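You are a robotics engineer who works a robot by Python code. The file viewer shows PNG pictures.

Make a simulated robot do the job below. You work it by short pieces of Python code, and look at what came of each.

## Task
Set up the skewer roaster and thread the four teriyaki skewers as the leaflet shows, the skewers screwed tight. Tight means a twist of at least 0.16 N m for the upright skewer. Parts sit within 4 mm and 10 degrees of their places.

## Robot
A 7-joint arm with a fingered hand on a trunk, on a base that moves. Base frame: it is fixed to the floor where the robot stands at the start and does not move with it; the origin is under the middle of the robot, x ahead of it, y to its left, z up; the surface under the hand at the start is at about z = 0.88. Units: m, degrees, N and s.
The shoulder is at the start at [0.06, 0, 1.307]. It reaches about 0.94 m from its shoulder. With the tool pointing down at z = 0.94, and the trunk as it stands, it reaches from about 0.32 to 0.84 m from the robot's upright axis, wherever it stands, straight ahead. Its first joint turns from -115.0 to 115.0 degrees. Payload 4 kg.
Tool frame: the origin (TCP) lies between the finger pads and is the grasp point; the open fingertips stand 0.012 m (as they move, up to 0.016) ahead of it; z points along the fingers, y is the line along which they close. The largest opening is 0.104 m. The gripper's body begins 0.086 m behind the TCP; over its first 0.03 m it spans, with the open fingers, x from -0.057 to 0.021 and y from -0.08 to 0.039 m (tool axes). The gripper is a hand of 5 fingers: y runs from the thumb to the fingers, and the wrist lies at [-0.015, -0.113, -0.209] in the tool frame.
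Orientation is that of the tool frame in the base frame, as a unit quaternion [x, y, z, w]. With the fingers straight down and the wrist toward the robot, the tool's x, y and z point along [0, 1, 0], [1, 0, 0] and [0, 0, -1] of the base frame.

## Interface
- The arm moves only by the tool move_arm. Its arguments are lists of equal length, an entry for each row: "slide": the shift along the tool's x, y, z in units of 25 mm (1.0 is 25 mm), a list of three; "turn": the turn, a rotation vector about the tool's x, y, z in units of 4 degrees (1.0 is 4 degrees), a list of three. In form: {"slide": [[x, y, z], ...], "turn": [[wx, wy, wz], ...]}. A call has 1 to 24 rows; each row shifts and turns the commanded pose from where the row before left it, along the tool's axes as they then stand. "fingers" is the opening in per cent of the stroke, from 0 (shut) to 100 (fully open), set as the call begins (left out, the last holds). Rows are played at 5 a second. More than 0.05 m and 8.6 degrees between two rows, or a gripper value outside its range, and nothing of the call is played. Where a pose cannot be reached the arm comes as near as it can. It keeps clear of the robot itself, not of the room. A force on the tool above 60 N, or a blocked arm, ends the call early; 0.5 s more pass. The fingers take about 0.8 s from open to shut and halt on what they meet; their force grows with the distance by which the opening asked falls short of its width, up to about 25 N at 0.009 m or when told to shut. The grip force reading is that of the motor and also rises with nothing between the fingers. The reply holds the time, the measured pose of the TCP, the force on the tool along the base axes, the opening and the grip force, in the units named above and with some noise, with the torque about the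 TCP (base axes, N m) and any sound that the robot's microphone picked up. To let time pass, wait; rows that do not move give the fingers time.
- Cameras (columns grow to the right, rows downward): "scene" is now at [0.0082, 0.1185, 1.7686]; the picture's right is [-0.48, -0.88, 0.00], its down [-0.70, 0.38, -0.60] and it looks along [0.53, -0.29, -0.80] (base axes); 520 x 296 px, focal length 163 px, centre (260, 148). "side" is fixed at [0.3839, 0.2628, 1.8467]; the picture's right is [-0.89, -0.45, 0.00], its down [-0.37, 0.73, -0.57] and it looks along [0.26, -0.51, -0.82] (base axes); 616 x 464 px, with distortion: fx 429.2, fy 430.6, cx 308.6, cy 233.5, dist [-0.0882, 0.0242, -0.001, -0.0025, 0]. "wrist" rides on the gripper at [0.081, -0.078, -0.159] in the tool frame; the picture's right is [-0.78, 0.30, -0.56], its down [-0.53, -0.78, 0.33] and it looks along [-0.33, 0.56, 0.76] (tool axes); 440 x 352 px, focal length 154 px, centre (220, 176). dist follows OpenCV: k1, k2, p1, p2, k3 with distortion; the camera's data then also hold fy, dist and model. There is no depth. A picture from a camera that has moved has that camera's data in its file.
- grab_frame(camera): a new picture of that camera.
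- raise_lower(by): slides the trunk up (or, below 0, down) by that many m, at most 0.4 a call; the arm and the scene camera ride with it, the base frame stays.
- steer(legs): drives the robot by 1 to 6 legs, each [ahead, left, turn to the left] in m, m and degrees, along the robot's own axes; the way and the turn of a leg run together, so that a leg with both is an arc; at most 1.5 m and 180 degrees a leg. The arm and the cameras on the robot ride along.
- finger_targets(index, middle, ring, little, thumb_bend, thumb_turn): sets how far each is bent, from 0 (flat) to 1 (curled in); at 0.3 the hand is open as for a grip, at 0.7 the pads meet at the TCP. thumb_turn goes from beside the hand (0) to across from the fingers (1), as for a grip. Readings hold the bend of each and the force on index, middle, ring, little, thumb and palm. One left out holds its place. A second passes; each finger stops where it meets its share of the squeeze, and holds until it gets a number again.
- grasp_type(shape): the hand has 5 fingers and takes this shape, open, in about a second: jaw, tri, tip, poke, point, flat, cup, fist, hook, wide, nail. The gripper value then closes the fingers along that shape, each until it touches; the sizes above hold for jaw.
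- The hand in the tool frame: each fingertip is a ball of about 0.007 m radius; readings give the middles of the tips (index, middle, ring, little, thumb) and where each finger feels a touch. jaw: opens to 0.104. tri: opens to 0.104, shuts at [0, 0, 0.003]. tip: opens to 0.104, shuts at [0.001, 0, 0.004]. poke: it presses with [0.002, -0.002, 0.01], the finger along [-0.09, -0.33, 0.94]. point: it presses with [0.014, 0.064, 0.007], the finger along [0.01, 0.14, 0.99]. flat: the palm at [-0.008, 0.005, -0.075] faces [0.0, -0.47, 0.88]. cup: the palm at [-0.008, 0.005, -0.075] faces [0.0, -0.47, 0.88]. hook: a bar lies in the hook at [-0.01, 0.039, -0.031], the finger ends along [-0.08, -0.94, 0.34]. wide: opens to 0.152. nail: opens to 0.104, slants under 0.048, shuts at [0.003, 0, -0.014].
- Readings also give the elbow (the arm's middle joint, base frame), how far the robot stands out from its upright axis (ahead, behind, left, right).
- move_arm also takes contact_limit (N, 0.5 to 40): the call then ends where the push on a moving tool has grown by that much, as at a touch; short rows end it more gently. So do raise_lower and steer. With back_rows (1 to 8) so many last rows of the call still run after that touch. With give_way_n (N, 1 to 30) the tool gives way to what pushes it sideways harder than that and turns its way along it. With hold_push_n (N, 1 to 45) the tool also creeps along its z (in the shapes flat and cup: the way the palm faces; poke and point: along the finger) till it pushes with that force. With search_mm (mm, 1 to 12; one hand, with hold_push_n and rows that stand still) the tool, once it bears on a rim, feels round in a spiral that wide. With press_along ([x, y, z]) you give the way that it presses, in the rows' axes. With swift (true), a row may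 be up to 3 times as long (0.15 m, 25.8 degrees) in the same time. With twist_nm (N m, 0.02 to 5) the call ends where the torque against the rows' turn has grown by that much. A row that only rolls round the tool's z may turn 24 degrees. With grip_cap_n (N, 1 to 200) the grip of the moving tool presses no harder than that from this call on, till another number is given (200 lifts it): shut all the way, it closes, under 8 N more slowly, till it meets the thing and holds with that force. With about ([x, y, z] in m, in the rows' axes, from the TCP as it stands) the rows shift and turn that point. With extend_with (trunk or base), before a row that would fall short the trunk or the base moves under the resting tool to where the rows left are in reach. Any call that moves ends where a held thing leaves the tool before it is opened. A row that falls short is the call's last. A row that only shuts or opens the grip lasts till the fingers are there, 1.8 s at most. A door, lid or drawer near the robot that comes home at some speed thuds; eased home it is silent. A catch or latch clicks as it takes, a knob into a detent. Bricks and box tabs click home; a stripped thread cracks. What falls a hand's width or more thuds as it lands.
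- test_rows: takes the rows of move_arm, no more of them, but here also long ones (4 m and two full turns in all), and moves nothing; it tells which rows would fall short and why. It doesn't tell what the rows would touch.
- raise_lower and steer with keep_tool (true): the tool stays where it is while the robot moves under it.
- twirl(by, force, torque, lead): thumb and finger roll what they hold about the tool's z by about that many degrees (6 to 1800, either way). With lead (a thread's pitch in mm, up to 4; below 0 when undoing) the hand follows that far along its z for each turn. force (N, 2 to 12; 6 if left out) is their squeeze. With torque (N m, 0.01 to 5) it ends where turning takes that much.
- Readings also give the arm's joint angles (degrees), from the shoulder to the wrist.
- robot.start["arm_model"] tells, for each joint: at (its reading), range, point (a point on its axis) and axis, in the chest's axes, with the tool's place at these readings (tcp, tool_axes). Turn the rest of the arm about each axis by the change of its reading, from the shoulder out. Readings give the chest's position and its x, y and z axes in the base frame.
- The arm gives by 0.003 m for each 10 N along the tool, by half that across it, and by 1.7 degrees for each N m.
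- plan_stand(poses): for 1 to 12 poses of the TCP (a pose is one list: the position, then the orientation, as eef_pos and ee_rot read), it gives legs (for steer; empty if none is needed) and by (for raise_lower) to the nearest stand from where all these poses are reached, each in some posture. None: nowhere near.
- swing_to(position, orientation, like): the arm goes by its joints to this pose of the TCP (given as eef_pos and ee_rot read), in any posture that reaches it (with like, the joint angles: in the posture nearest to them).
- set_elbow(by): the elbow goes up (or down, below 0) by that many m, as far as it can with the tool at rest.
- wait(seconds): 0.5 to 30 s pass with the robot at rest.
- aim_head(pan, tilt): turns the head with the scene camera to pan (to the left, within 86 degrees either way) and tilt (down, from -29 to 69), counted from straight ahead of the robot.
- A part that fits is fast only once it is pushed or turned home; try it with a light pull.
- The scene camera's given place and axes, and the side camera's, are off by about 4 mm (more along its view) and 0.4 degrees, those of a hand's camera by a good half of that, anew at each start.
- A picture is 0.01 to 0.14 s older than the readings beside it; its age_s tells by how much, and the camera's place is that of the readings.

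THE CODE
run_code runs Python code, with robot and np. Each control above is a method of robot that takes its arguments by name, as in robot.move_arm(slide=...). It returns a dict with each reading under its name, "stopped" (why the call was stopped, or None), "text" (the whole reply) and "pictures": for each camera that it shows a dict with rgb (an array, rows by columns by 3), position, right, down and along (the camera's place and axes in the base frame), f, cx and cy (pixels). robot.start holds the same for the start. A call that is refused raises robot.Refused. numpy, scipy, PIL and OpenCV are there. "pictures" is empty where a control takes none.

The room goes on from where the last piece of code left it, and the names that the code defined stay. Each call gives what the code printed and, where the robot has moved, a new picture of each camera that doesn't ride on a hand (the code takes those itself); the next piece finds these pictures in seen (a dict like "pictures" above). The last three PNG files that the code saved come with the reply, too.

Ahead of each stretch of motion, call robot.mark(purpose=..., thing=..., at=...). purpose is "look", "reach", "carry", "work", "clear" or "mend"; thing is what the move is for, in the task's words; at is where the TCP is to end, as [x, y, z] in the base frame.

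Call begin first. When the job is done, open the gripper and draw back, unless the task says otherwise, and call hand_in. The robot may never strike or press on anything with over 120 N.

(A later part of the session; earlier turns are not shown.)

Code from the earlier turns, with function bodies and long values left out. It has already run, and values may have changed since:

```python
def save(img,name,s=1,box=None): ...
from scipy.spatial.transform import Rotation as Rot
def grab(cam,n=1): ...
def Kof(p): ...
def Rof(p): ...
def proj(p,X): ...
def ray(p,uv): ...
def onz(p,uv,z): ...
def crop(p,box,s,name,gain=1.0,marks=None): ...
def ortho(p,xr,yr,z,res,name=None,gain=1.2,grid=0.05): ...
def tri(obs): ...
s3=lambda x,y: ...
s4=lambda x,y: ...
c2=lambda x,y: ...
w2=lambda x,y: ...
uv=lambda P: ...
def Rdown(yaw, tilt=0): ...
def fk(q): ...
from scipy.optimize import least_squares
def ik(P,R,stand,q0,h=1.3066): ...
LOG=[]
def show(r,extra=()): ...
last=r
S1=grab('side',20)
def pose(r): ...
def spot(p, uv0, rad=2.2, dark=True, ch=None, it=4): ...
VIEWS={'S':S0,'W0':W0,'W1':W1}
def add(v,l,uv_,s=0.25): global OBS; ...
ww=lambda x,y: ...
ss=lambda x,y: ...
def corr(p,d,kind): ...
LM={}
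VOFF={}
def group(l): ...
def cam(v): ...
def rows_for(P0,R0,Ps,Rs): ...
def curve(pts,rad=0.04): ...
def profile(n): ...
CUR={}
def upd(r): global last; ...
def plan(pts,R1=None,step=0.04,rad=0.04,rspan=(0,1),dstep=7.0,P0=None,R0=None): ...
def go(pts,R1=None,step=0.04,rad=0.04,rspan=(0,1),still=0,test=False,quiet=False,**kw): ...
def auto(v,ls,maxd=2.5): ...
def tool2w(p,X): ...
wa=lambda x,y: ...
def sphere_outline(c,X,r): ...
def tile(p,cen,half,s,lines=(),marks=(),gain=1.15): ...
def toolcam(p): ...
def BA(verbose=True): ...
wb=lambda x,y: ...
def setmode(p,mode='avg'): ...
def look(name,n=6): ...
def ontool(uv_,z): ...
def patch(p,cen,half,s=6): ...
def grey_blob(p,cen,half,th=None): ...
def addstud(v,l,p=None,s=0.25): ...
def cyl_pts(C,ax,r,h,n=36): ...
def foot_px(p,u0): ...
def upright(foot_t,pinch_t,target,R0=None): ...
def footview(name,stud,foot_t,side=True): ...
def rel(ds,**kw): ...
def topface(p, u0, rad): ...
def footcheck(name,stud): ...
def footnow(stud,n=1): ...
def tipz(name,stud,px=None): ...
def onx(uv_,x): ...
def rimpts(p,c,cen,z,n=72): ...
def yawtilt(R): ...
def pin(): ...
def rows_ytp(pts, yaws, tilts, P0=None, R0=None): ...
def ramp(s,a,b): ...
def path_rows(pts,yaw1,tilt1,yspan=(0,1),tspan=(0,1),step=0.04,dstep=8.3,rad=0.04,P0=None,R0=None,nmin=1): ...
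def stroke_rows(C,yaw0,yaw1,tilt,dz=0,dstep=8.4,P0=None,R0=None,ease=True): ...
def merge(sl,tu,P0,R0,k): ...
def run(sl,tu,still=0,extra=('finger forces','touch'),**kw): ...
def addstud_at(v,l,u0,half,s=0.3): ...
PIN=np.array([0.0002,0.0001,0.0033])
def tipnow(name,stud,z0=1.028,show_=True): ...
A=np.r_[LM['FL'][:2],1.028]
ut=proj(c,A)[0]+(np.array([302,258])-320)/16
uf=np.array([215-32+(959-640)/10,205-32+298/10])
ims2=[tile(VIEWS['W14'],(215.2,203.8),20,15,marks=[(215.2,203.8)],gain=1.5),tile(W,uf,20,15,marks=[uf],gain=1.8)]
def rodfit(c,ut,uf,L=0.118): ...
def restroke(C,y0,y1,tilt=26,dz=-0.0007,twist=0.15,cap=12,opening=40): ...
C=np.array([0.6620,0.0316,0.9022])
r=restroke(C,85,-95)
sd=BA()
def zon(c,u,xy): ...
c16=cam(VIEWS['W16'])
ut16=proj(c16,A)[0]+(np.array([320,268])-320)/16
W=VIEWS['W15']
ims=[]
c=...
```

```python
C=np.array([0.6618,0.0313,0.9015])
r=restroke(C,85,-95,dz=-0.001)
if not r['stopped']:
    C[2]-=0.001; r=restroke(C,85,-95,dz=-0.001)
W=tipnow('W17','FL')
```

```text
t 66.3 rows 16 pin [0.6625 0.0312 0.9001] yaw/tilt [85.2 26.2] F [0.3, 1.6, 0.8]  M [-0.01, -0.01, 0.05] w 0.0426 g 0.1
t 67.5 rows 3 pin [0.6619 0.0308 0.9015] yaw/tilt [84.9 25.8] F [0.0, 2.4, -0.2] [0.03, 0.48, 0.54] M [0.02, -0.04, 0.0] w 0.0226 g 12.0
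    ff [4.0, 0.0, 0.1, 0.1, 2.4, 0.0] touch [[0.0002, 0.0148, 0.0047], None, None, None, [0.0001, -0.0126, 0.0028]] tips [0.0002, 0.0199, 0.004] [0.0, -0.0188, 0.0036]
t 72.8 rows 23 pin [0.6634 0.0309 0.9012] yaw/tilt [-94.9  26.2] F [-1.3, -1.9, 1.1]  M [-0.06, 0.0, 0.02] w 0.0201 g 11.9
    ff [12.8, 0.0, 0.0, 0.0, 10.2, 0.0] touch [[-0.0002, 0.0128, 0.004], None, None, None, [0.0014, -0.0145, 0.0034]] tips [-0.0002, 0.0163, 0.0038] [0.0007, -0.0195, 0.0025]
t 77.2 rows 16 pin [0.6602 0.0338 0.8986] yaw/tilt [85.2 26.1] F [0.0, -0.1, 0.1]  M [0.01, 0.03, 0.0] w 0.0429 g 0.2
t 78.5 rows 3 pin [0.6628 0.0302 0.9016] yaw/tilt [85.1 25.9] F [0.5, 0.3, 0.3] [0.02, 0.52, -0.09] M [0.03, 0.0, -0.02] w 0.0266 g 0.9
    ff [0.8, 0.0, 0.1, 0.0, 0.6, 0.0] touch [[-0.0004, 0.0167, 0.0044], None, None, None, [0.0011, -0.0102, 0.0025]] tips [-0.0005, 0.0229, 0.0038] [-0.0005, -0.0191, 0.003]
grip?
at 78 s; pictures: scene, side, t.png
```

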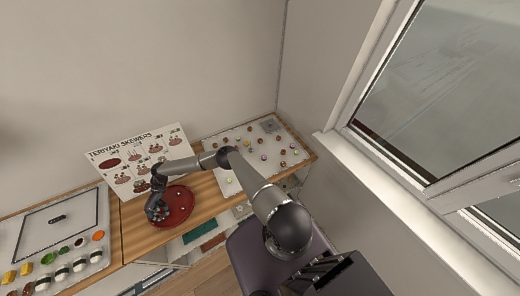

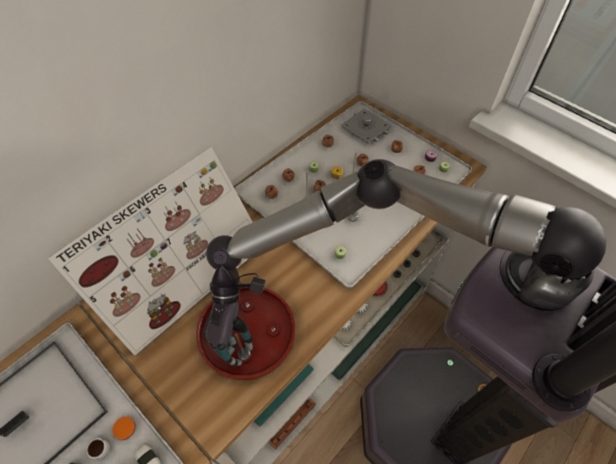

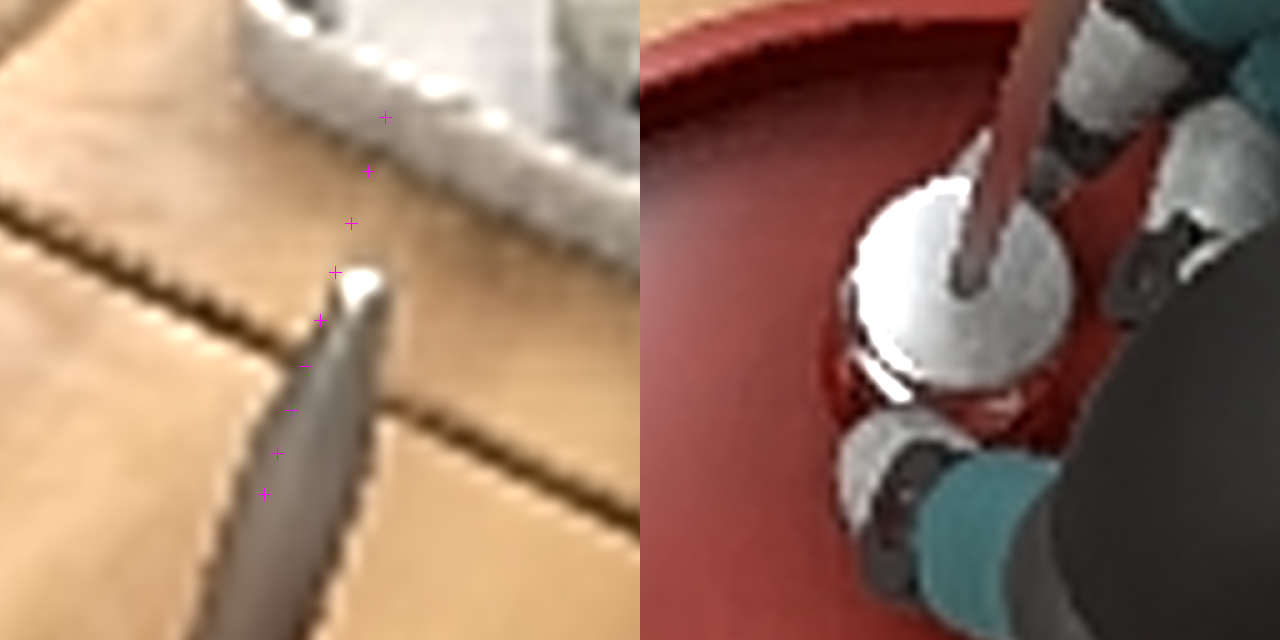

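```python
print(last['trunk travel left (down, up)'],last['elbow'],last['joint angles'])
CMD={'P':CUR['P'].copy(),'R':CUR['R'].copy()}
def run(sl,tu,still=0,leak=0.35,**kw):
    sl=list(sl)+[[0,0,0]]*still; tu=list(tu)+[[0,0,0]]*still
    P,R=CMD['P'].copy(),CMD['R'].copy()
    for s_,t_ in zip(sl,tu):
        P=P+R@np.array(s_)*0.025; R=R@Rot.from_rotvec(np.radians(np.array(t_,float)*4)).as_matrix()
    r=upd(robot.move_arm(slide=sl,turn=tu,**kw))
    e=CUR['P']-P
    if r['stopped'] or 'hold_push_n' in kw or 'give_way_n' in kw or np.linalg.norm(e)>0.006: CMD['P'],CMD['R']=CUR['P'].copy(),CUR['R'].copy()
    else:
        CMD['P']=P+leak*e; CMD['R']=Rot.from_rotvec(leak*Rot.from_matrix(CUR['R']@R.T).as_rotvec()).as_matrix()@R
    print('t',r['time_s'],'n',len(sl),'pin',pin().round(4),'e',(e*1000).round(1),'yaw/tilt',np.round(yawtilt(CUR['R']),1),'F',r['ft_force'],r.get('mean force',''),'M',r['moment'],'w',r['width'],'g',r['gripper_force'])
    if r.get('touch'): print('    ff',r['finger forces'],'touch',[t for t in r['touch'] if t],'tips',r['fingertips'][0],r['fingertips'][4])
    if r['stopped']: print('    STOP',r['stopped'][:110])
    for k in r:
        if k not in robot.start and k not in('touch','pictures','mean force') and not k.startswith(('joints allow','stopped in')): print('    ',k,r[k])
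    return r
def rows_ytp(pts,yaws,tilts,P0=None,R0=None):
    P0=CMD['P'] if P0 is None else P0; R0=CMD['R'] if R0 is None else R0
    Rs=[Rdown(y,t) for y,t in zip(yaws,tilts)]; Ps=[np.array(p)-R@PIN for p,R in zip(pts,Rs)]
    sl,tu=rows_for(P0,R0,Ps,Rs); return sl,tu,Ps[-1],Rs[-1]
def path_rows(pts,yaw1,tilt1,yspan=(0,1),tspan=(0,1),step=0.04,dstep=8.3,rad=0.04,P0=None,R0=None,nmin=1):
    P0=CMD['P'] if P0 is None else P0; R0=CMD['R'] if R0 is None else R0
    y0,t0=yawtilt(R0); c,d=curve([P0+R0@PIN]+list(pts),rad)
    for n in range(nmin,80):
        s=profile(n); Q=np.stack([np.interp(s*d[-1],d,c[:,i]) for i in range(3)],1)
        sl,tu,Pe,Re=rows_ytp(Q,y0+(yaw1-y0)*ramp(s,*yspan),t0+(tilt1-t0)*ramp(s,*tspan),P0,R0)
        if np.linalg.norm(sl,axis=1).max()*0.025<=step and np.linalg.norm(tu,axis=1).max()*4<=dstep: break
    return sl,tu,Pe,Re
def restroke(C,y0,y1,tilt=26,dz=-0.0006,twist=0.15,cap=12,opening=38):
    yn=yawtilt(CMD['R'])[0]
    sl,tu,_,_=stroke_rows(C,yn,y0,tilt,dstep=13)
    r=run([[0,0,0]]+sl,[[0,0,0]]+tu,fingers=opening,swift=True,leak=0.1)
    if r['stopped']: return r
    r=run([[0,0,0]],[[0,0,0]],fingers=0,grip_cap_n=cap)
    if r['stopped'] or min(r['finger forces'][0],r['finger forces'][4])<0.4: print('grip?'); r['stopped']='grip?'; return r
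    sl,tu,_,_=stroke_rows(C,y0,y1,tilt,dz=dz)
    return run(sl,tu,twist_nm=twist)
C=np.array([0.6618,0.0313,0.9008])
sl,tu,_,_=stroke_rows(C,85,-95,26,dz=-0.0006); r=run(sl,tu,twist_nm=0.15)
if not r['stopped']:
    C[2]-=0.0006; r=restroke(C,85,-95)
print(last['trunk travel left (down, up)'],last['elbow'],last['joint angles'])
W=tipnow('W17','FL')
```

```text
[-0.866, 0.124] [0.513, -0.3143, 1.2042] [-8.3, 103.9, 76.4, 49.5, -44.8, 64.4, -53.0]
t 84.1 n 23 pin [0.6603 0.0314 0.9003] e [-1.5  0.1  0.1] yaw/tilt [-95.1  26. ] F [-0.3, 4.9, 1.0]  M [0.01, 0.02, 0.06] w 0.025 g 11.9
    ff [7.6, 0.1, 0.0, 0.1, 12.5, 0.0] touch [[-0.0002, 0.0139, 0.0032], [0.0006, -0.0145, 0.0031]] tips [0.0011, 0.0176, 0.0034] [0.0012, -0.0191, 0.0032]
t 89.4 n 16 pin [0.663  0.0301 0.9006] e [ 1.2 -1.2  0.4] yaw/tilt [85.2 26.2] F [-0.7, 1.1, 0.3]  M [0.0, 0.01, 0.02] w 0.0392 g 0.1
t 91.1 n 1 pin [0.6632 0.0301 0.9002] e [ 1.3 -1.  -0. ] yaw/tilt [85.1 26.1] F [-0.6, -1.3, 0.2] [-0.05, 0.06, -0.03] M [0.03, -0.02, 0.01] w 0.0261 g 11.8
    ff [9.4, 0.1, 0.0, 0.0, 9.8, 0.0] touch [[-0.0008, 0.0154, 0.0024], [-0.0001, -0.0111, 0.0029]] tips [0.0, 0.0205, 0.0033] [0.0, -0.0167, 0.002]
t 97.2 n 23 pin [0.6624 0.0314 0.9004] e [0.6 0.2 0.8] yaw/tilt [-95.3  26.3] F [0.4, 6.4, 0.5]  M [-0.01, 0.03, 0.01] w 0.0242 g 11.6
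    ff [6.4, 0.0, 0.0, 0.1, 12.4, 0.1] touch [[-0.0003, 0.0136, 0.0026], [0.0007, -0.0136, 0.0033]] tips [-0.0003, 0.0178, 0.0027] [0.0007, -0.0192, 0.003]
[-0.86, 0.13] [0.4239, -0.0265, 1.355] [-61.0, 77.7, 6.0, 62.9, 129.0, -69.5, 1.9]
at 97 s; pictures: scene, side, t.png
```

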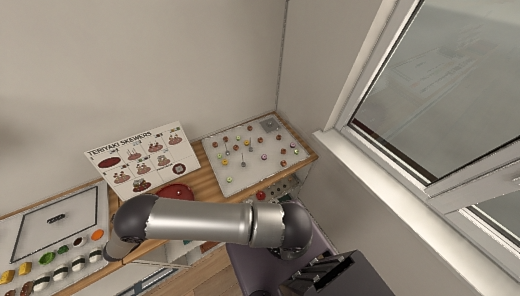

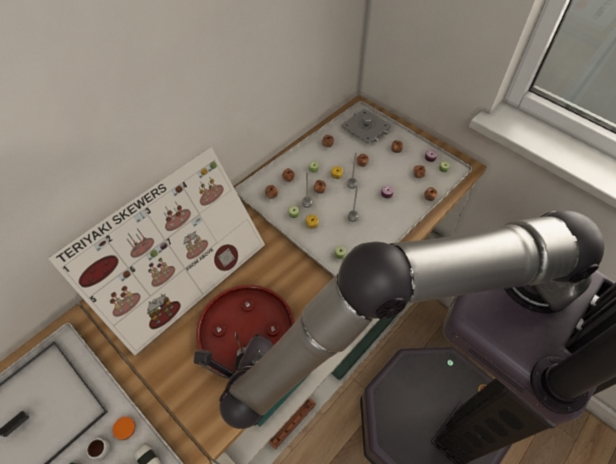

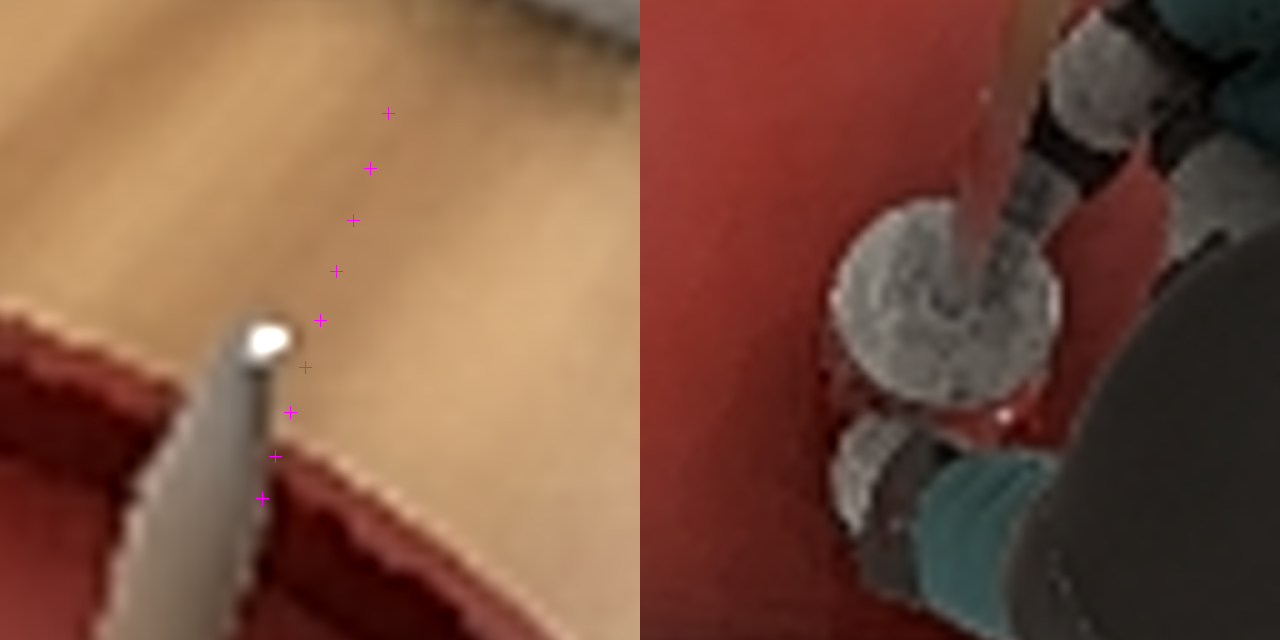

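```python
def basecheck():
    Sn=grab('side',8); out={}
    for l in('FR','BL','BR','FL'):
        try:
            u0=proj(cam('S'),LM[l])[0]; a=grey_blob(S1,u0,5.5); b=grey_blob(Sn,u0,5.5); out[l]=(b[0]-a[0]).round(2).tolist()
        except Exception as e: pass
    print('stud shifts px',out)
basecheck()
def turn_rows(ang,dz,dstep=8.4):
    # turn about the vertical through the middle of the gripped foot
    ft=np.array(last['fingertips']); g=(ft[0]+ft[4])/2+[0,0.0003,0]; g[0]=0.5*g[0]
    P0,R0=CMD['P'],CMD['R']; G=P0+R0@g
    for n in range(1,80):
        w=np.ones(n)
        if n>3: w[0]=w[-1]=0.55
        s=np.cumsum(w)/w.sum()
        if abs(ang)*w.max()/w.sum()<=dstep: break
    Rs=[Rot.from_euler('z',ang*k,degrees=True).as_matrix()@R0 for k in s]; Ps=[G+[0,0,dz*k]-R@g for k,R in zip(s,Rs)]
    return rows_for(P0,R0,Ps,Rs)
def restroke(C,y0,y1,tilt=26,dz=-0.0006,twist=0.15,cap=12,opening=38):
    yn=yawtilt(CMD['R'])[0]
    sl,tu,_,_=stroke_rows(C,yn,y0,tilt,dstep=13)
    r=run([[0,0,0]]+sl,[[0,0,0]]+tu,fingers=opening,swift=True,leak=0.1)
    if r['stopped']: return r
    r=run([[0,0,0]],[[0,0,0]],fingers=0,grip_cap_n=cap,leak=0.1)
    if r['stopped'] or min(r['finger forces'][0],r['finger forces'][4])<0.4: print('grip?'); r['stopped']='grip?'; return r
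    sl,tu=turn_rows(y1-y0,dz)
    return run(sl,tu,twist_nm=twist)
C=np.array([0.6616,0.0318,0.8997])
r=restroke(C,85,-95)
W=tipnow('W17','FL')
```

```text
stud shifts px {'FR': [-0.46, -0.35], 'BL': [-0.05, -0.53], 'BR': [-0.04, -0.43]}
t 102.2 n 16 pin [0.6609 0.0296 0.9   ] e [-0.7 -2.3  0.3] yaw/tilt [84.8 26.3] F [0.3, 0.7, -0.9]  M [0.01, 0.02, 0.03] w 0.0404 g 0.0
t 104.1 n 1 pin [0.661  0.0302 0.8999] e [-0.5 -1.4  0.2] yaw/tilt [84.8 26.3] F [-0.1, 2.3, 0.6] [0.03, 0.98, 0.05] M [0.05, 0.0, 0.02] w 0.0224 g 11.6
    ff [12.8, 0.0, 0.0, 0.0, 10.8, 0.1] touch [[-0.0008, 0.0148, 0.0041], [-0.0006, -0.0116, 0.0033]] tips [-0.0003, 0.0191, 0.004] [-0.0005, -0.0179, 0.0032]
t 109.4 n 23 pin [0.6634 0.0303 0.8993] e [ 1.3 -2.6  0.2] yaw/tilt [-95.4  25.8] F [4.8, -1.3, -0.5]  M [0.0, -0.04, 0.02] w 0.022 g 11.6
    ff [11.8, 0.0, 0.0, 0.0, 11.0, 0.0] touch [[-0.0003, 0.0138, 0.0041], [0.0012, -0.0126, 0.0027]] tips [0.0005, 0.0179, 0.0041] [0.0006, -0.0189, 0.0026]
at 109 s; pictures: scene, side, t.png
```

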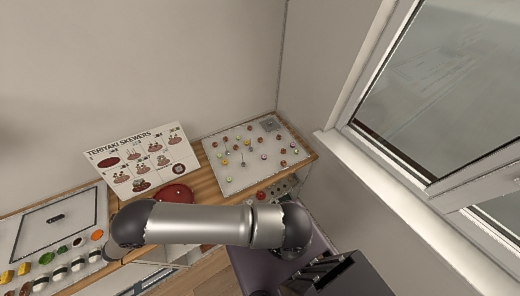

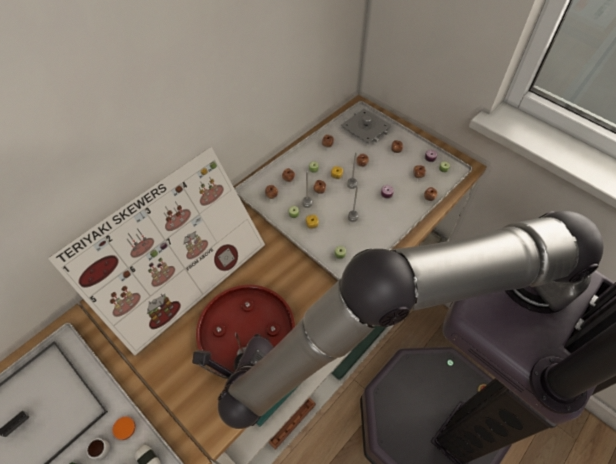

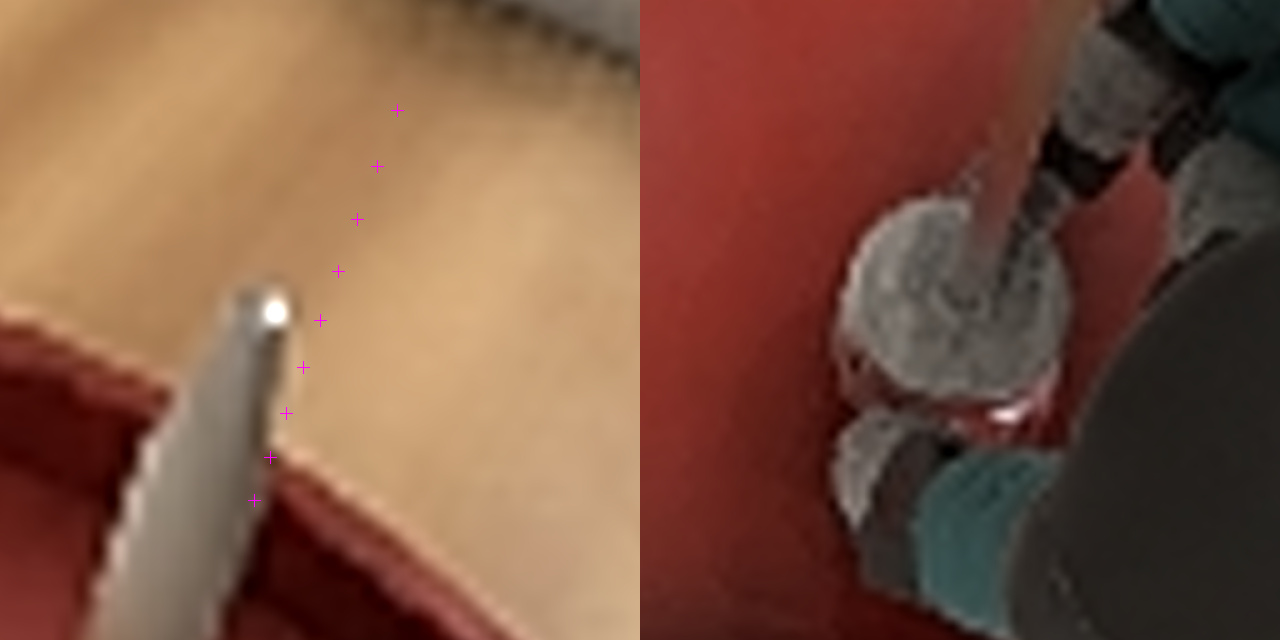

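```python
basecheck()
SQ={l:LM[l].copy() for l in('FL','FR','BL','BR')}
def studs_in(v,ls):
    c=cam(VIEWS[v]); out={}
    for l in ls:
        u0=proj(c,SQ[l])[0]; d=(SQ[l]-c['position'])@c['along']; q=grey_blob(VIEWS[v],u0,max(6,0.014*c['f']/d))[0]; out[l]=onz(c,q,SQ[l][2])[0]-SQ[l]
    return out
def tip_px(p,u0):
    # apex of the rod: follow the silhouette against a smooth background by hand-picked start
    return np.array(u0)
ims=[]
for v,u1,u2 in(('W15',ut,uf),('W16',ut16,(183+31.5,173+31.0)),('W17',proj(cam(VIEWS['W17']),np.r_[LM['FL'][:2],1.028])[0]+(np.array([268,282])-320)/16,(183+32.0,173+29.7))):
    s=studs_in(v,['BL','BR']); c=cam(VIEWS[v]); print(v,{k:(x*1000).round(1) for k,x in s.items()},rodfit(c,u1,u2,0.1195))
    ims.append(tile(VIEWS[v],(215,206),22,10,gain=2.0,marks=[u2]))
save(np.hstack(ims),'t.png')
Sn=grab('side',10); save(np.hstack([tile(p,(246,332),55,6,gain=1.5) for p in(S1,Sn)]),'t2.png')
```

```text
stud shifts px {'FR': [-0.31, -0.51], 'BL': [-0.14, -0.72], 'BR': [-0.05, -0.5]}
W15 {'BL': array([0.5, 0.4, 0. ]), 'BR': array([0.3, 0.4, 0. ])} (array([0.6622, 0.0324, 1.0319]), array([-1. , -0.4,  1.1,  0.4]))
W16 {'BL': array([ 0.3, -0.2,  0. ]), 'BR': array([ 0.1, -0.5,  0. ])} (array([0.6619, 0.0309, 1.0302]), array([-0.1, -0. ,  0.1,  0. ]))
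W17 {'BL': array([ 1.5, -1.8,  0. ]), 'BR': array([ 1.3, -1.3,  0. ])} (array([0.6638, 0.03  , 1.0281]), array([-0.5, -0.2,  0.5,  0.2]))
at 109 s; pictures: t.png, t2.png
```

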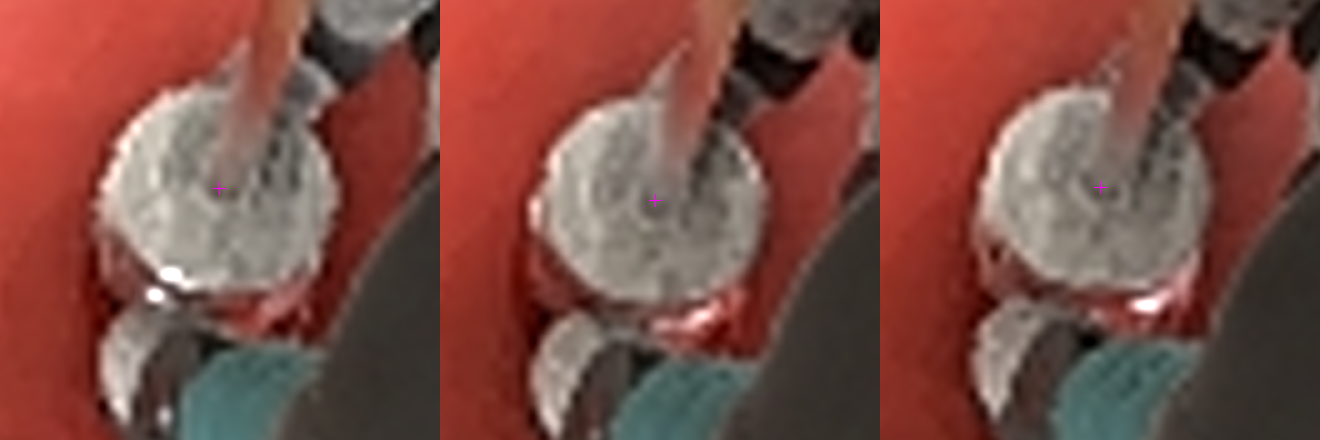

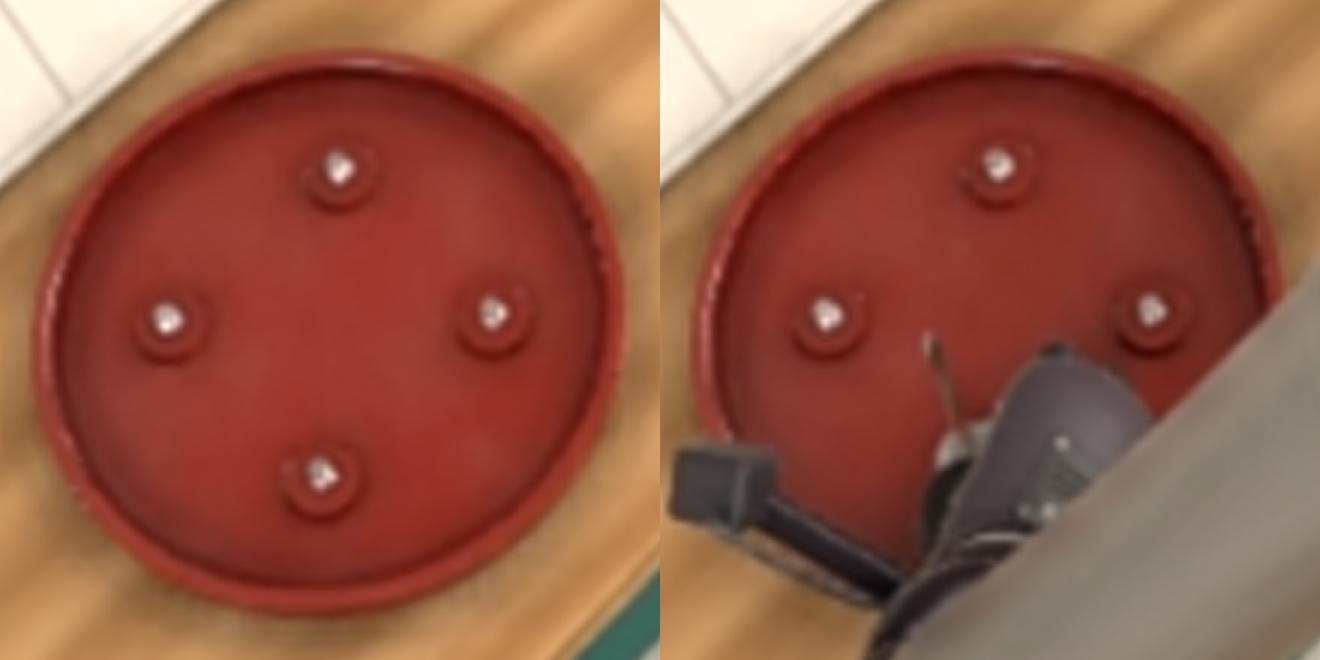

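```python
C=np.array([0.6630,0.0303,0.8995])
r=restroke(C,80,-85,dz=-0.0005)
W=tipnow('W17','FL'); basecheck()
```

```text
t 114.9 n 16 pin [0.6626 0.0297 0.9008] e [-0.4 -0.6  1.3] yaw/tilt [80.  26.2] F [0.5, 0.8, -0.2]  M [0.0, -0.01, 0.02] w 0.0397 g 0.1
t 116.6 n 1 pin [0.6622 0.0299 0.8996] e [-0.7 -0.4 -0. ] yaw/tilt [80.  26.1] F [-0.5, -0.5, 0.4] [-0.08, 0.23, 0.14] M [0.0, 0.02, -0.01] w 0.0234 g 11.5
    ff [10.5, 0.1, 0.0, 0.0, 10.3, 0.0] touch [[0.0004, 0.015, 0.0045], [0.0002, -0.0125, 0.0027]] tips [0.0014, 0.0186, 0.0043] [0.0008, -0.017, 0.0034]
t 122.0 n 21 pin [0.6633 0.0325 0.8992] e [1.5 0.3 0.1] yaw/tilt [-84.7  26. ] F [1.1, 0.6, -0.3]  M [0.02, 0.01, 0.01] w 0.0222 g 12.0
    ff [10.9, 0.0, 0.1, 0.0, 10.6, 0.1] touch [[0.0015, 0.0145, 0.0043], [0.0011, -0.0124, 0.0033]] tips [0.0014, 0.0186, 0.0043] [0.0007, -0.0176, 0.0028]
stud shifts px {'FR': [-0.32, -0.51], 'BL': [-0.1, -0.72], 'BR': [-0.03, -0.46]}
at 122 s; pictures: scene, side, t.png
```

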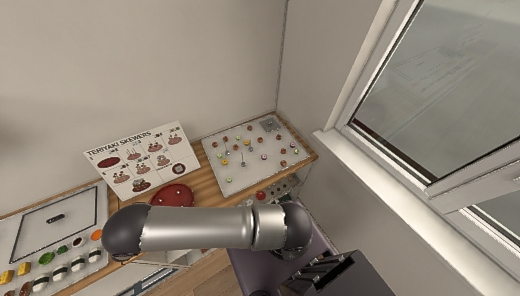

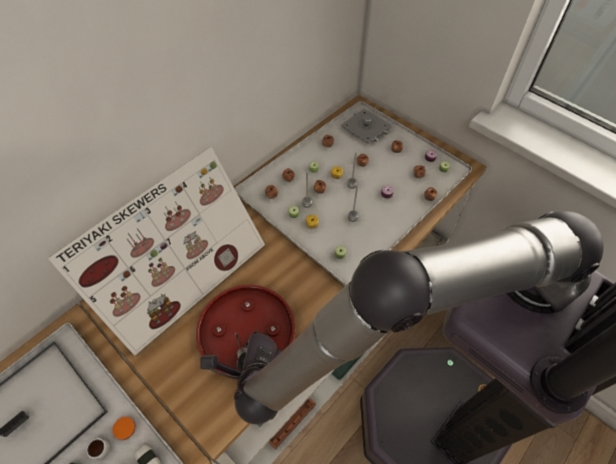

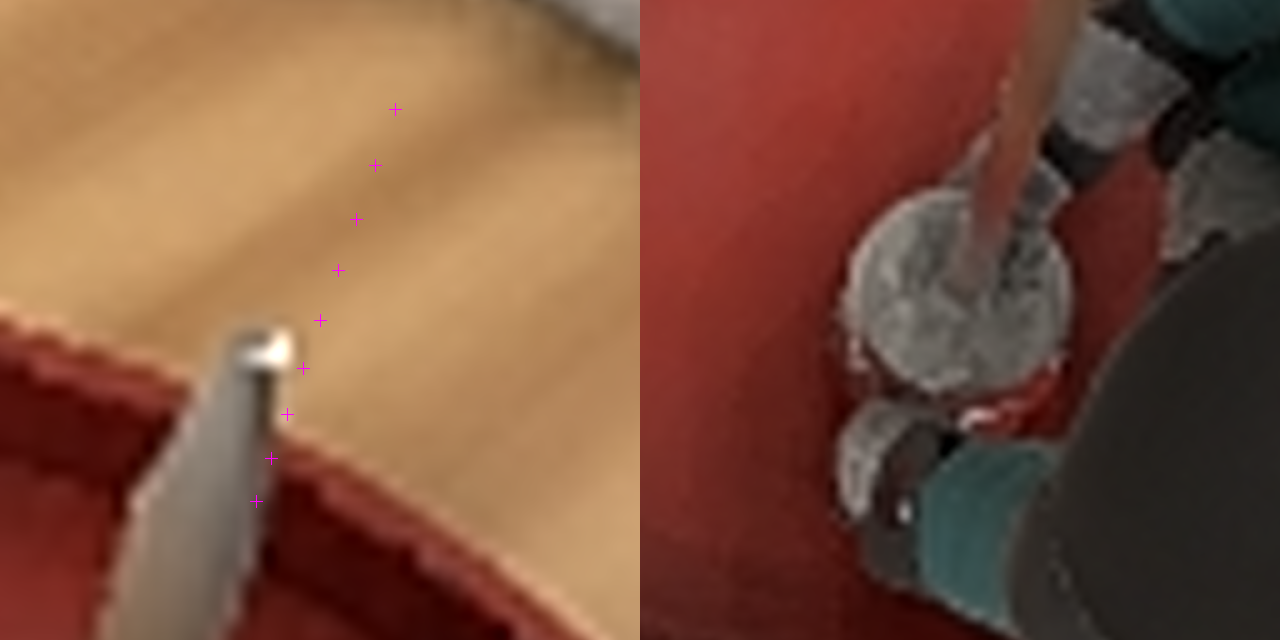

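```python
def meas(v,t_xy,f_xy,stud='FL'):
    c=cam(VIEWS[v]); u1=proj(c,np.r_[LM[stud][:2],1.028])[0]+(np.array(t_xy)-320)/16; u2=(183+(f_xy[0]-640)/10,173+f_xy[1]/10)
    return rodfit(c,u1,u2,0.1195)
print(meas('W17',(266,322),(961,290)),{k:(x*1000).round(1) for k,x in studs_in('W17',['BL','BR']).items()})
C1_=grab('scene',10)
for l in LOG[-30:]:
    for k in l:
        if 'sound' in k or 'heard' in k: print(l['time_s'],k,l[k])
print(last['text'])
```

```text
(array([0.6636, 0.0312, 1.0271]), array([-1. , -0.3,  1. ,  0.3])) {'BL': array([ 1.4, -0.1,  0. ]), 'BR': array([0.9, 0.3, 0. ])}
time_s: 122.0
eef_pos: [0.6617, 0.0325, 0.9021]
ee_rot: [0.973, 0.045, 0.225, -0.009]
ft_force: [1.1, 0.6, -0.3]
moment: [0.02, 0.01, 0.01]
width: 0.0222
gripper_force: 12.0
shape: tip
bend: [0.6, 1.0, 1.0, 1.0, 0.63, 1.0]
finger forces: [10.9, 0.0, 0.1, 0.0, 10.6, 0.1]
fingertips: [[0.0014, 0.0186, 0.0043], [-0.0091, -0.0031, -0.0582], [-0.0252, -0.0044, -0.0653], [-0.0369, -0.0063, -0.0719], [0.0007, -0.0176, 0.0028]]
touch: [[0.0015, 0.0145, 0.0043], -, -, -, [0.0011, -0.0124, 0.0033]]
joint angles: [-65.6, 74.6, -1.7, 70.1, 129.5, -58.8, -2.6]
elbow: [0.4019, -0.0089, 1.3694]
joints allow a turn about the tool's z of: [210.0, -350.0]
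trunk travel left (down, up): [-0.858, 0.132]
robot x, y, heading: [0.1177, -0.2421, -17.6]
stands out: [0.454, 0.276, 0.551, 0.276]
chest position: [0.1211, -0.2406, 1.2779]
chest axes: [[0.9534, -0.3016, -0.0012], [0.3016, 0.9534, -0.0027], [0.002, 0.0022, 1.0]]
head pan, tilt: [-28.9, 52.8]
at 122 s; pictures: none, as the robot has not moved
```

```python
C=np.array([0.6630,0.0308,0.8992])
r=restroke(C,80,-85,dz=-0.0005)
W=tipnow('W17','FL'); basecheck()
```

```text
t 126.8 n 15 pin [0.6632 0.0301 0.8988] e [ 0.2 -0.7 -0.4] yaw/tilt [80.  26.1] F [-0.6, 0.1, -0.3]  M [0.02, 0.0, 0.01] w 0.0388 g 0.0
t 128.5 n 1 pin [0.6632 0.0303 0.8983] e [ 0.2 -0.4 -0.8] yaw/tilt [80.  26.2] F [0.2, -0.2, 0.3] [0.05, 0.0, 0.08] M [-0.01, -0.02, -0.02] w 0.0223 g 12.2
    ff [10.7, 0.0, 0.0, 0.0, 10.8, 0.0] touch [[0.0008, 0.0142, 0.0037], [-0.0009, -0.0128, 0.0031]] tips [0.0011, 0.0186, 0.0041] [-0.0005, -0.0183, 0.003]
t 134.2 n 21 pin [0.6639 0.032  0.8983] e [ 1.   0.7 -0.3] yaw/tilt [-85.   25.7] F [-0.2, -0.2, 0.2]  M [-0.06, -0.02, 0.04] w 0.0219 g 12.8
    ff [12.2, 0.0, 0.0, 0.0, 11.5, 0.0] touch [[0.0008, 0.0145, 0.0036], [0.0011, -0.0133, 0.0033]] tips [0.0017, 0.0174, 0.0039] [0.0005, -0.0182, 0.0032]
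stud shifts px {'FR': [-0.27, -0.49], 'BL': [-0.12, -0.71], 'BR': [-0.02, -0.46]}
at 134 s; pictures: scene, side, t.png
```

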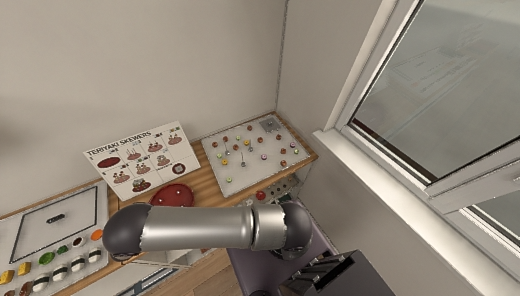

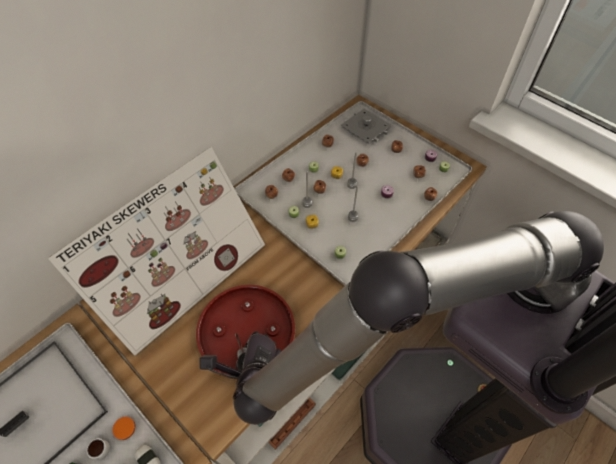

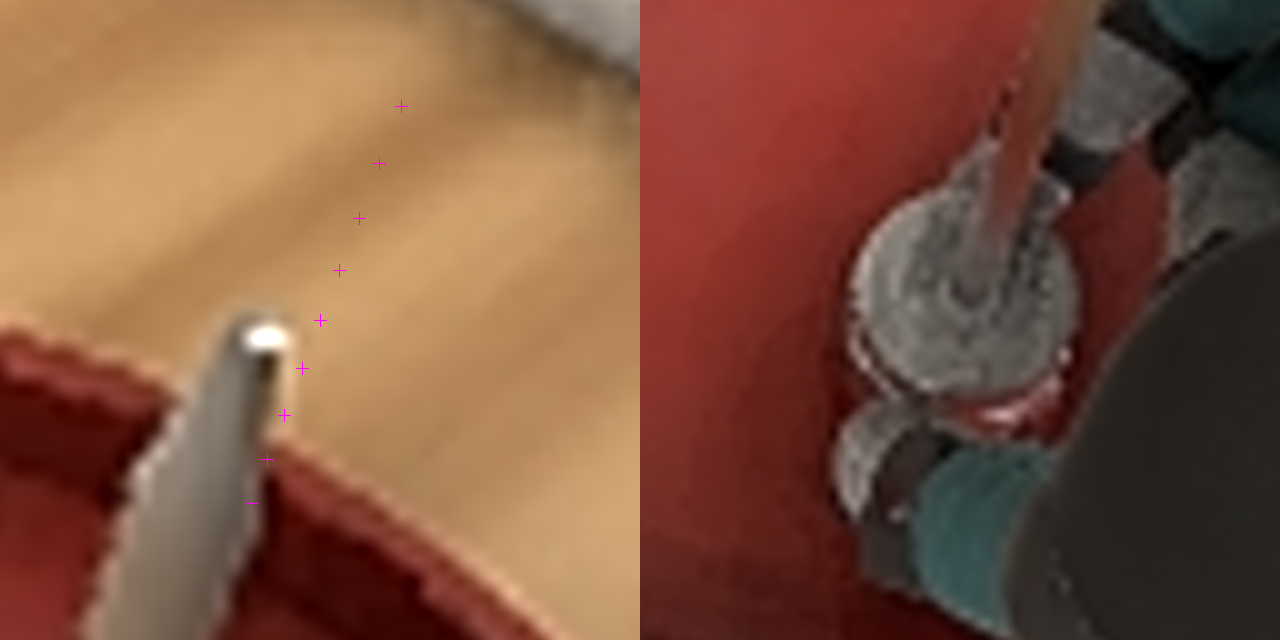

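```python
print(meas('W17',(266,310),(966,292)),{k:(x*1000).round(1) for k,x in studs_in('W17',['BL','BR']).items()})
W=look('W18',16)
c=cam(W); X=np.array([0.6636,0.0310,0]); L=[proj(c,cyl_pts(X+[0,0,z],np.array([0,0,1.]),rr,0)[0]) for z,rr in((0.9075,0.013),(0.8905,0.0145),(0.8845,0.0145))]
save(np.hstack([tile(W,(215,206),20,17,gain=2.4),tile(W,(215,206),20,17,L,gain=2.4)]),'t.png')
```

```text
(array([0.6638, 0.031 , 1.0274]), array([-0.9, -0.3,  1. ,  0.4])) {'BL': array([ 1.9, -1.1,  0. ]), 'BR': array([ 1.1, -0.9,  0. ])}
at 134 s; pictures: t.png
```

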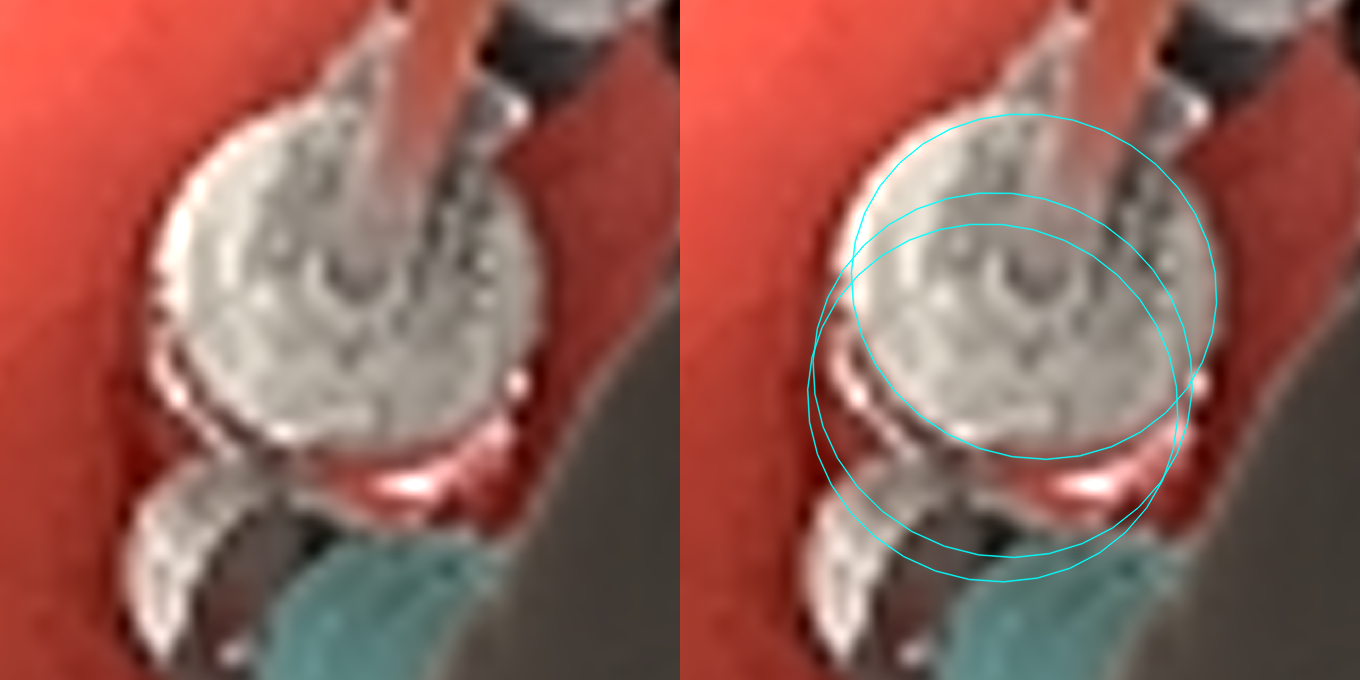

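```python
C=np.array([0.6631,0.0310,0.8990])
r=restroke(C,80,-85,dz=-0.0005,twist=0.12)
W=tipnow('W17','FL'); basecheck()
```

```text
t 138.9 n 15 pin [0.6644 0.0327 0.9006] e [1.3 1.7 1.6] yaw/tilt [79.8 26.2] F [-0.5, -0.3, -1.7]  M [-0.01, 0.01, 0.0] w 0.0388 g 0.0
t 140.6 n 1 pin [0.6648 0.033  0.9004] e [1.6 1.8 1.3] yaw/tilt [79.8 26.2] F [1.6, 0.9, 0.2] [0.74, 0.4, 0.23] M [0.0, 0.03, 0.02] w 0.0219 g 6.3
    ff [5.9, 0.0, 0.0, 0.1, 5.1, 0.2] touch [[0.0002, 0.0139, 0.0041], [0.0008, -0.0141, 0.0042]] tips [0.0003, 0.0179, 0.0041] [-0.0005, -0.0205, 0.0033]
t 143.5 n 21 pin [0.6655 0.0306 0.897 ] e [ 3.7 -0.2 -1.8] yaw/tilt [ 2.1 26.5] F [0.2, 1.8, -0.4]  M [0.0, -0.02, 0.08] w 0.0216 g 12.0
    ff [10.8, 0.1, 0.0, 0.0, 11.0, 0.0] touch [[0.001, 0.012, 0.004], [0.0009, -0.0148, 0.0029]] tips [0.0011, 0.0168, 0.0045] [-0.0005, -0.0205, 0.0033]
    STOP stopped in row 12: the torque grew by the amount asked; the commanded pose is now the measured one
stud shifts px {'FR': [-3.71, -1.59], 'BL': [-0.13, -0.73], 'BR': [0.05, -0.36], 'FL': [1.21, -1.75]}
at 144 s; pictures: scene, side, t.png
```

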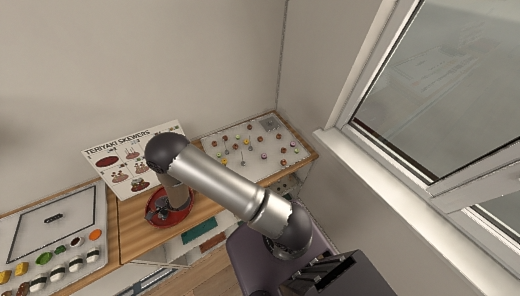

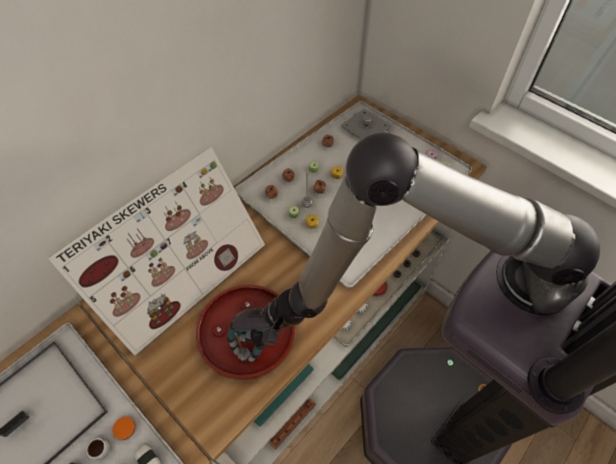

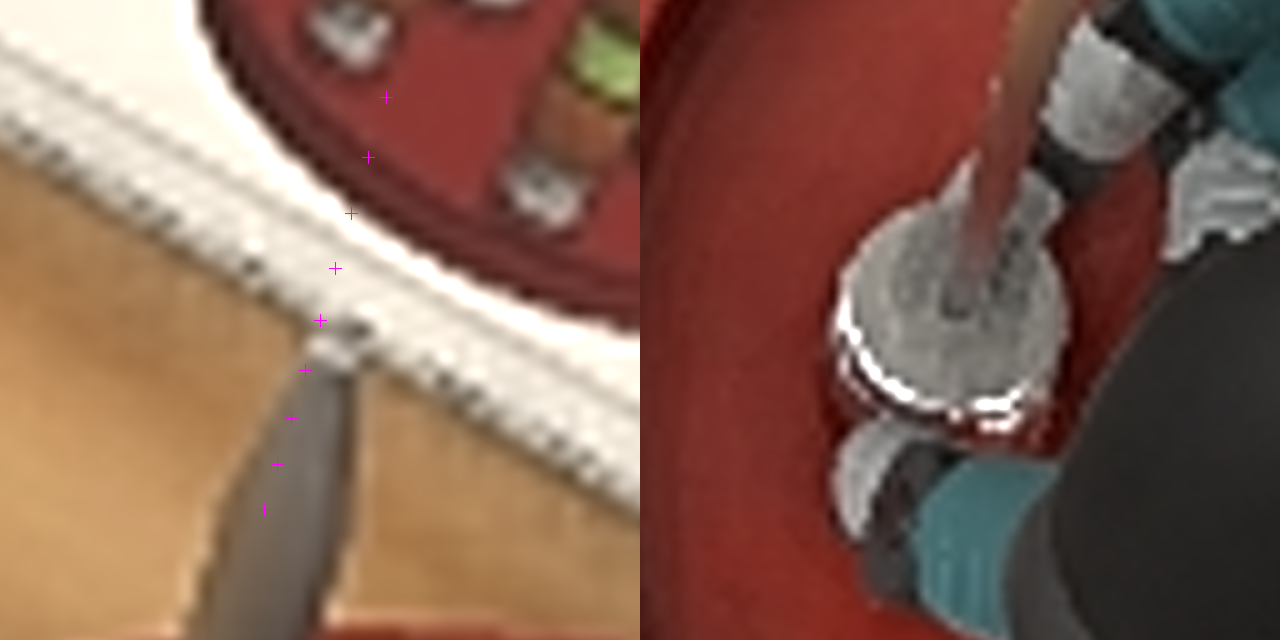

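```python
def tighten(target=0.23,stepdeg=9,maxit=8,cap=18):
    for i in range(maxit):
        sl,tu=turn_rows(-stepdeg,0,dstep=3.1)
        m0=last['moment'][2]
        r=run(sl,tu,twist_nm=max(0.08,target+0.06-max(m0,0)),grip_cap_n=cap,leak=0)
        if r['moment'][2]>=target or r['stopped']: break
    return r
r=tighten(); basecheck()
```

```text
t 144.7 n 3 pin [0.6638 0.0289 0.8974] e [-1.7 -1.4  0.4] yaw/tilt [-6.4 26.6] F [-0.7, -1.6, 0.0]  M [0.0, 0.04, 0.12] w 0.0214 g 18.3
    ff [17.0, 0.0, 0.0, 0.0, 18.4, 0.1] touch [[0.0029, 0.0131, 0.0034], [-0.0001, -0.0146, 0.0033]] tips [0.0034, 0.0169, 0.004] [-0.0018, -0.0185, 0.0028]
t 146.3 n 3 pin [0.6645 0.0309 0.8981] e [-0.9  0.7  1.1] yaw/tilt [-15.2  26.6] F [1.9, 0.3, -0.5]  M [-0.07, -0.12, 0.24] w 0.0191 g 18.0
    ff [19.6, 0.0, 0.1, 0.0, 18.3, 0.1] touch [[-0.0006, 0.0142, 0.0044], [0.0015, -0.0139, 0.0031]] tips [0.0, 0.0168, 0.0037] [0.0014, -0.0193, 0.0032]
stud shifts px {'BL': [-0.14, -0.72], 'BR': [-0.01, -0.4], 'FL': [4.29, 4.41]}
at 146 s; pictures: scene, side
```

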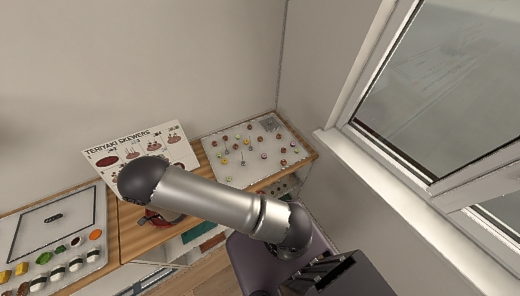

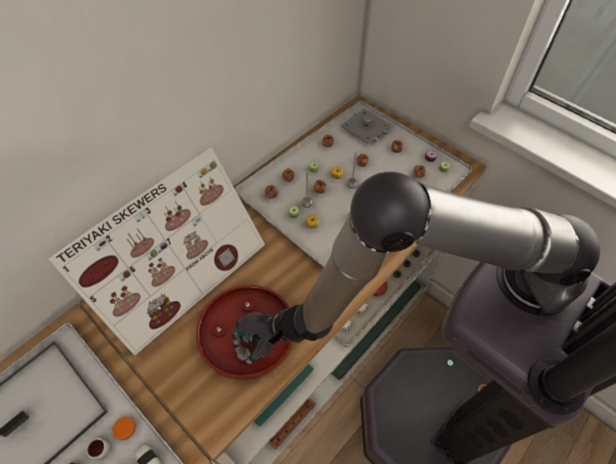

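```python
r=run([[0,0,0]]*2,[[0,0,0]]*2,leak=0)
```

```text
t 146.8 n 2 pin [0.6644 0.0309 0.8981] e [-1.   0.7  1.1] yaw/tilt [-15.2  26.6] F [1.8, -0.2, -1.1] [1.4, 0.28, -0.1] M [-0.02, -0.13, 0.3] w 0.019 g 18.0
    ff [19.7, 0.1, 0.0, 0.0, 18.2, 0.0] touch [[-0.0005, 0.0147, 0.0042], [0.0016, -0.0137, 0.0033]] tips [0.0, 0.0168, 0.0037] [0.0014, -0.0193, 0.0032]
at 147 s; pictures: scene, side
```

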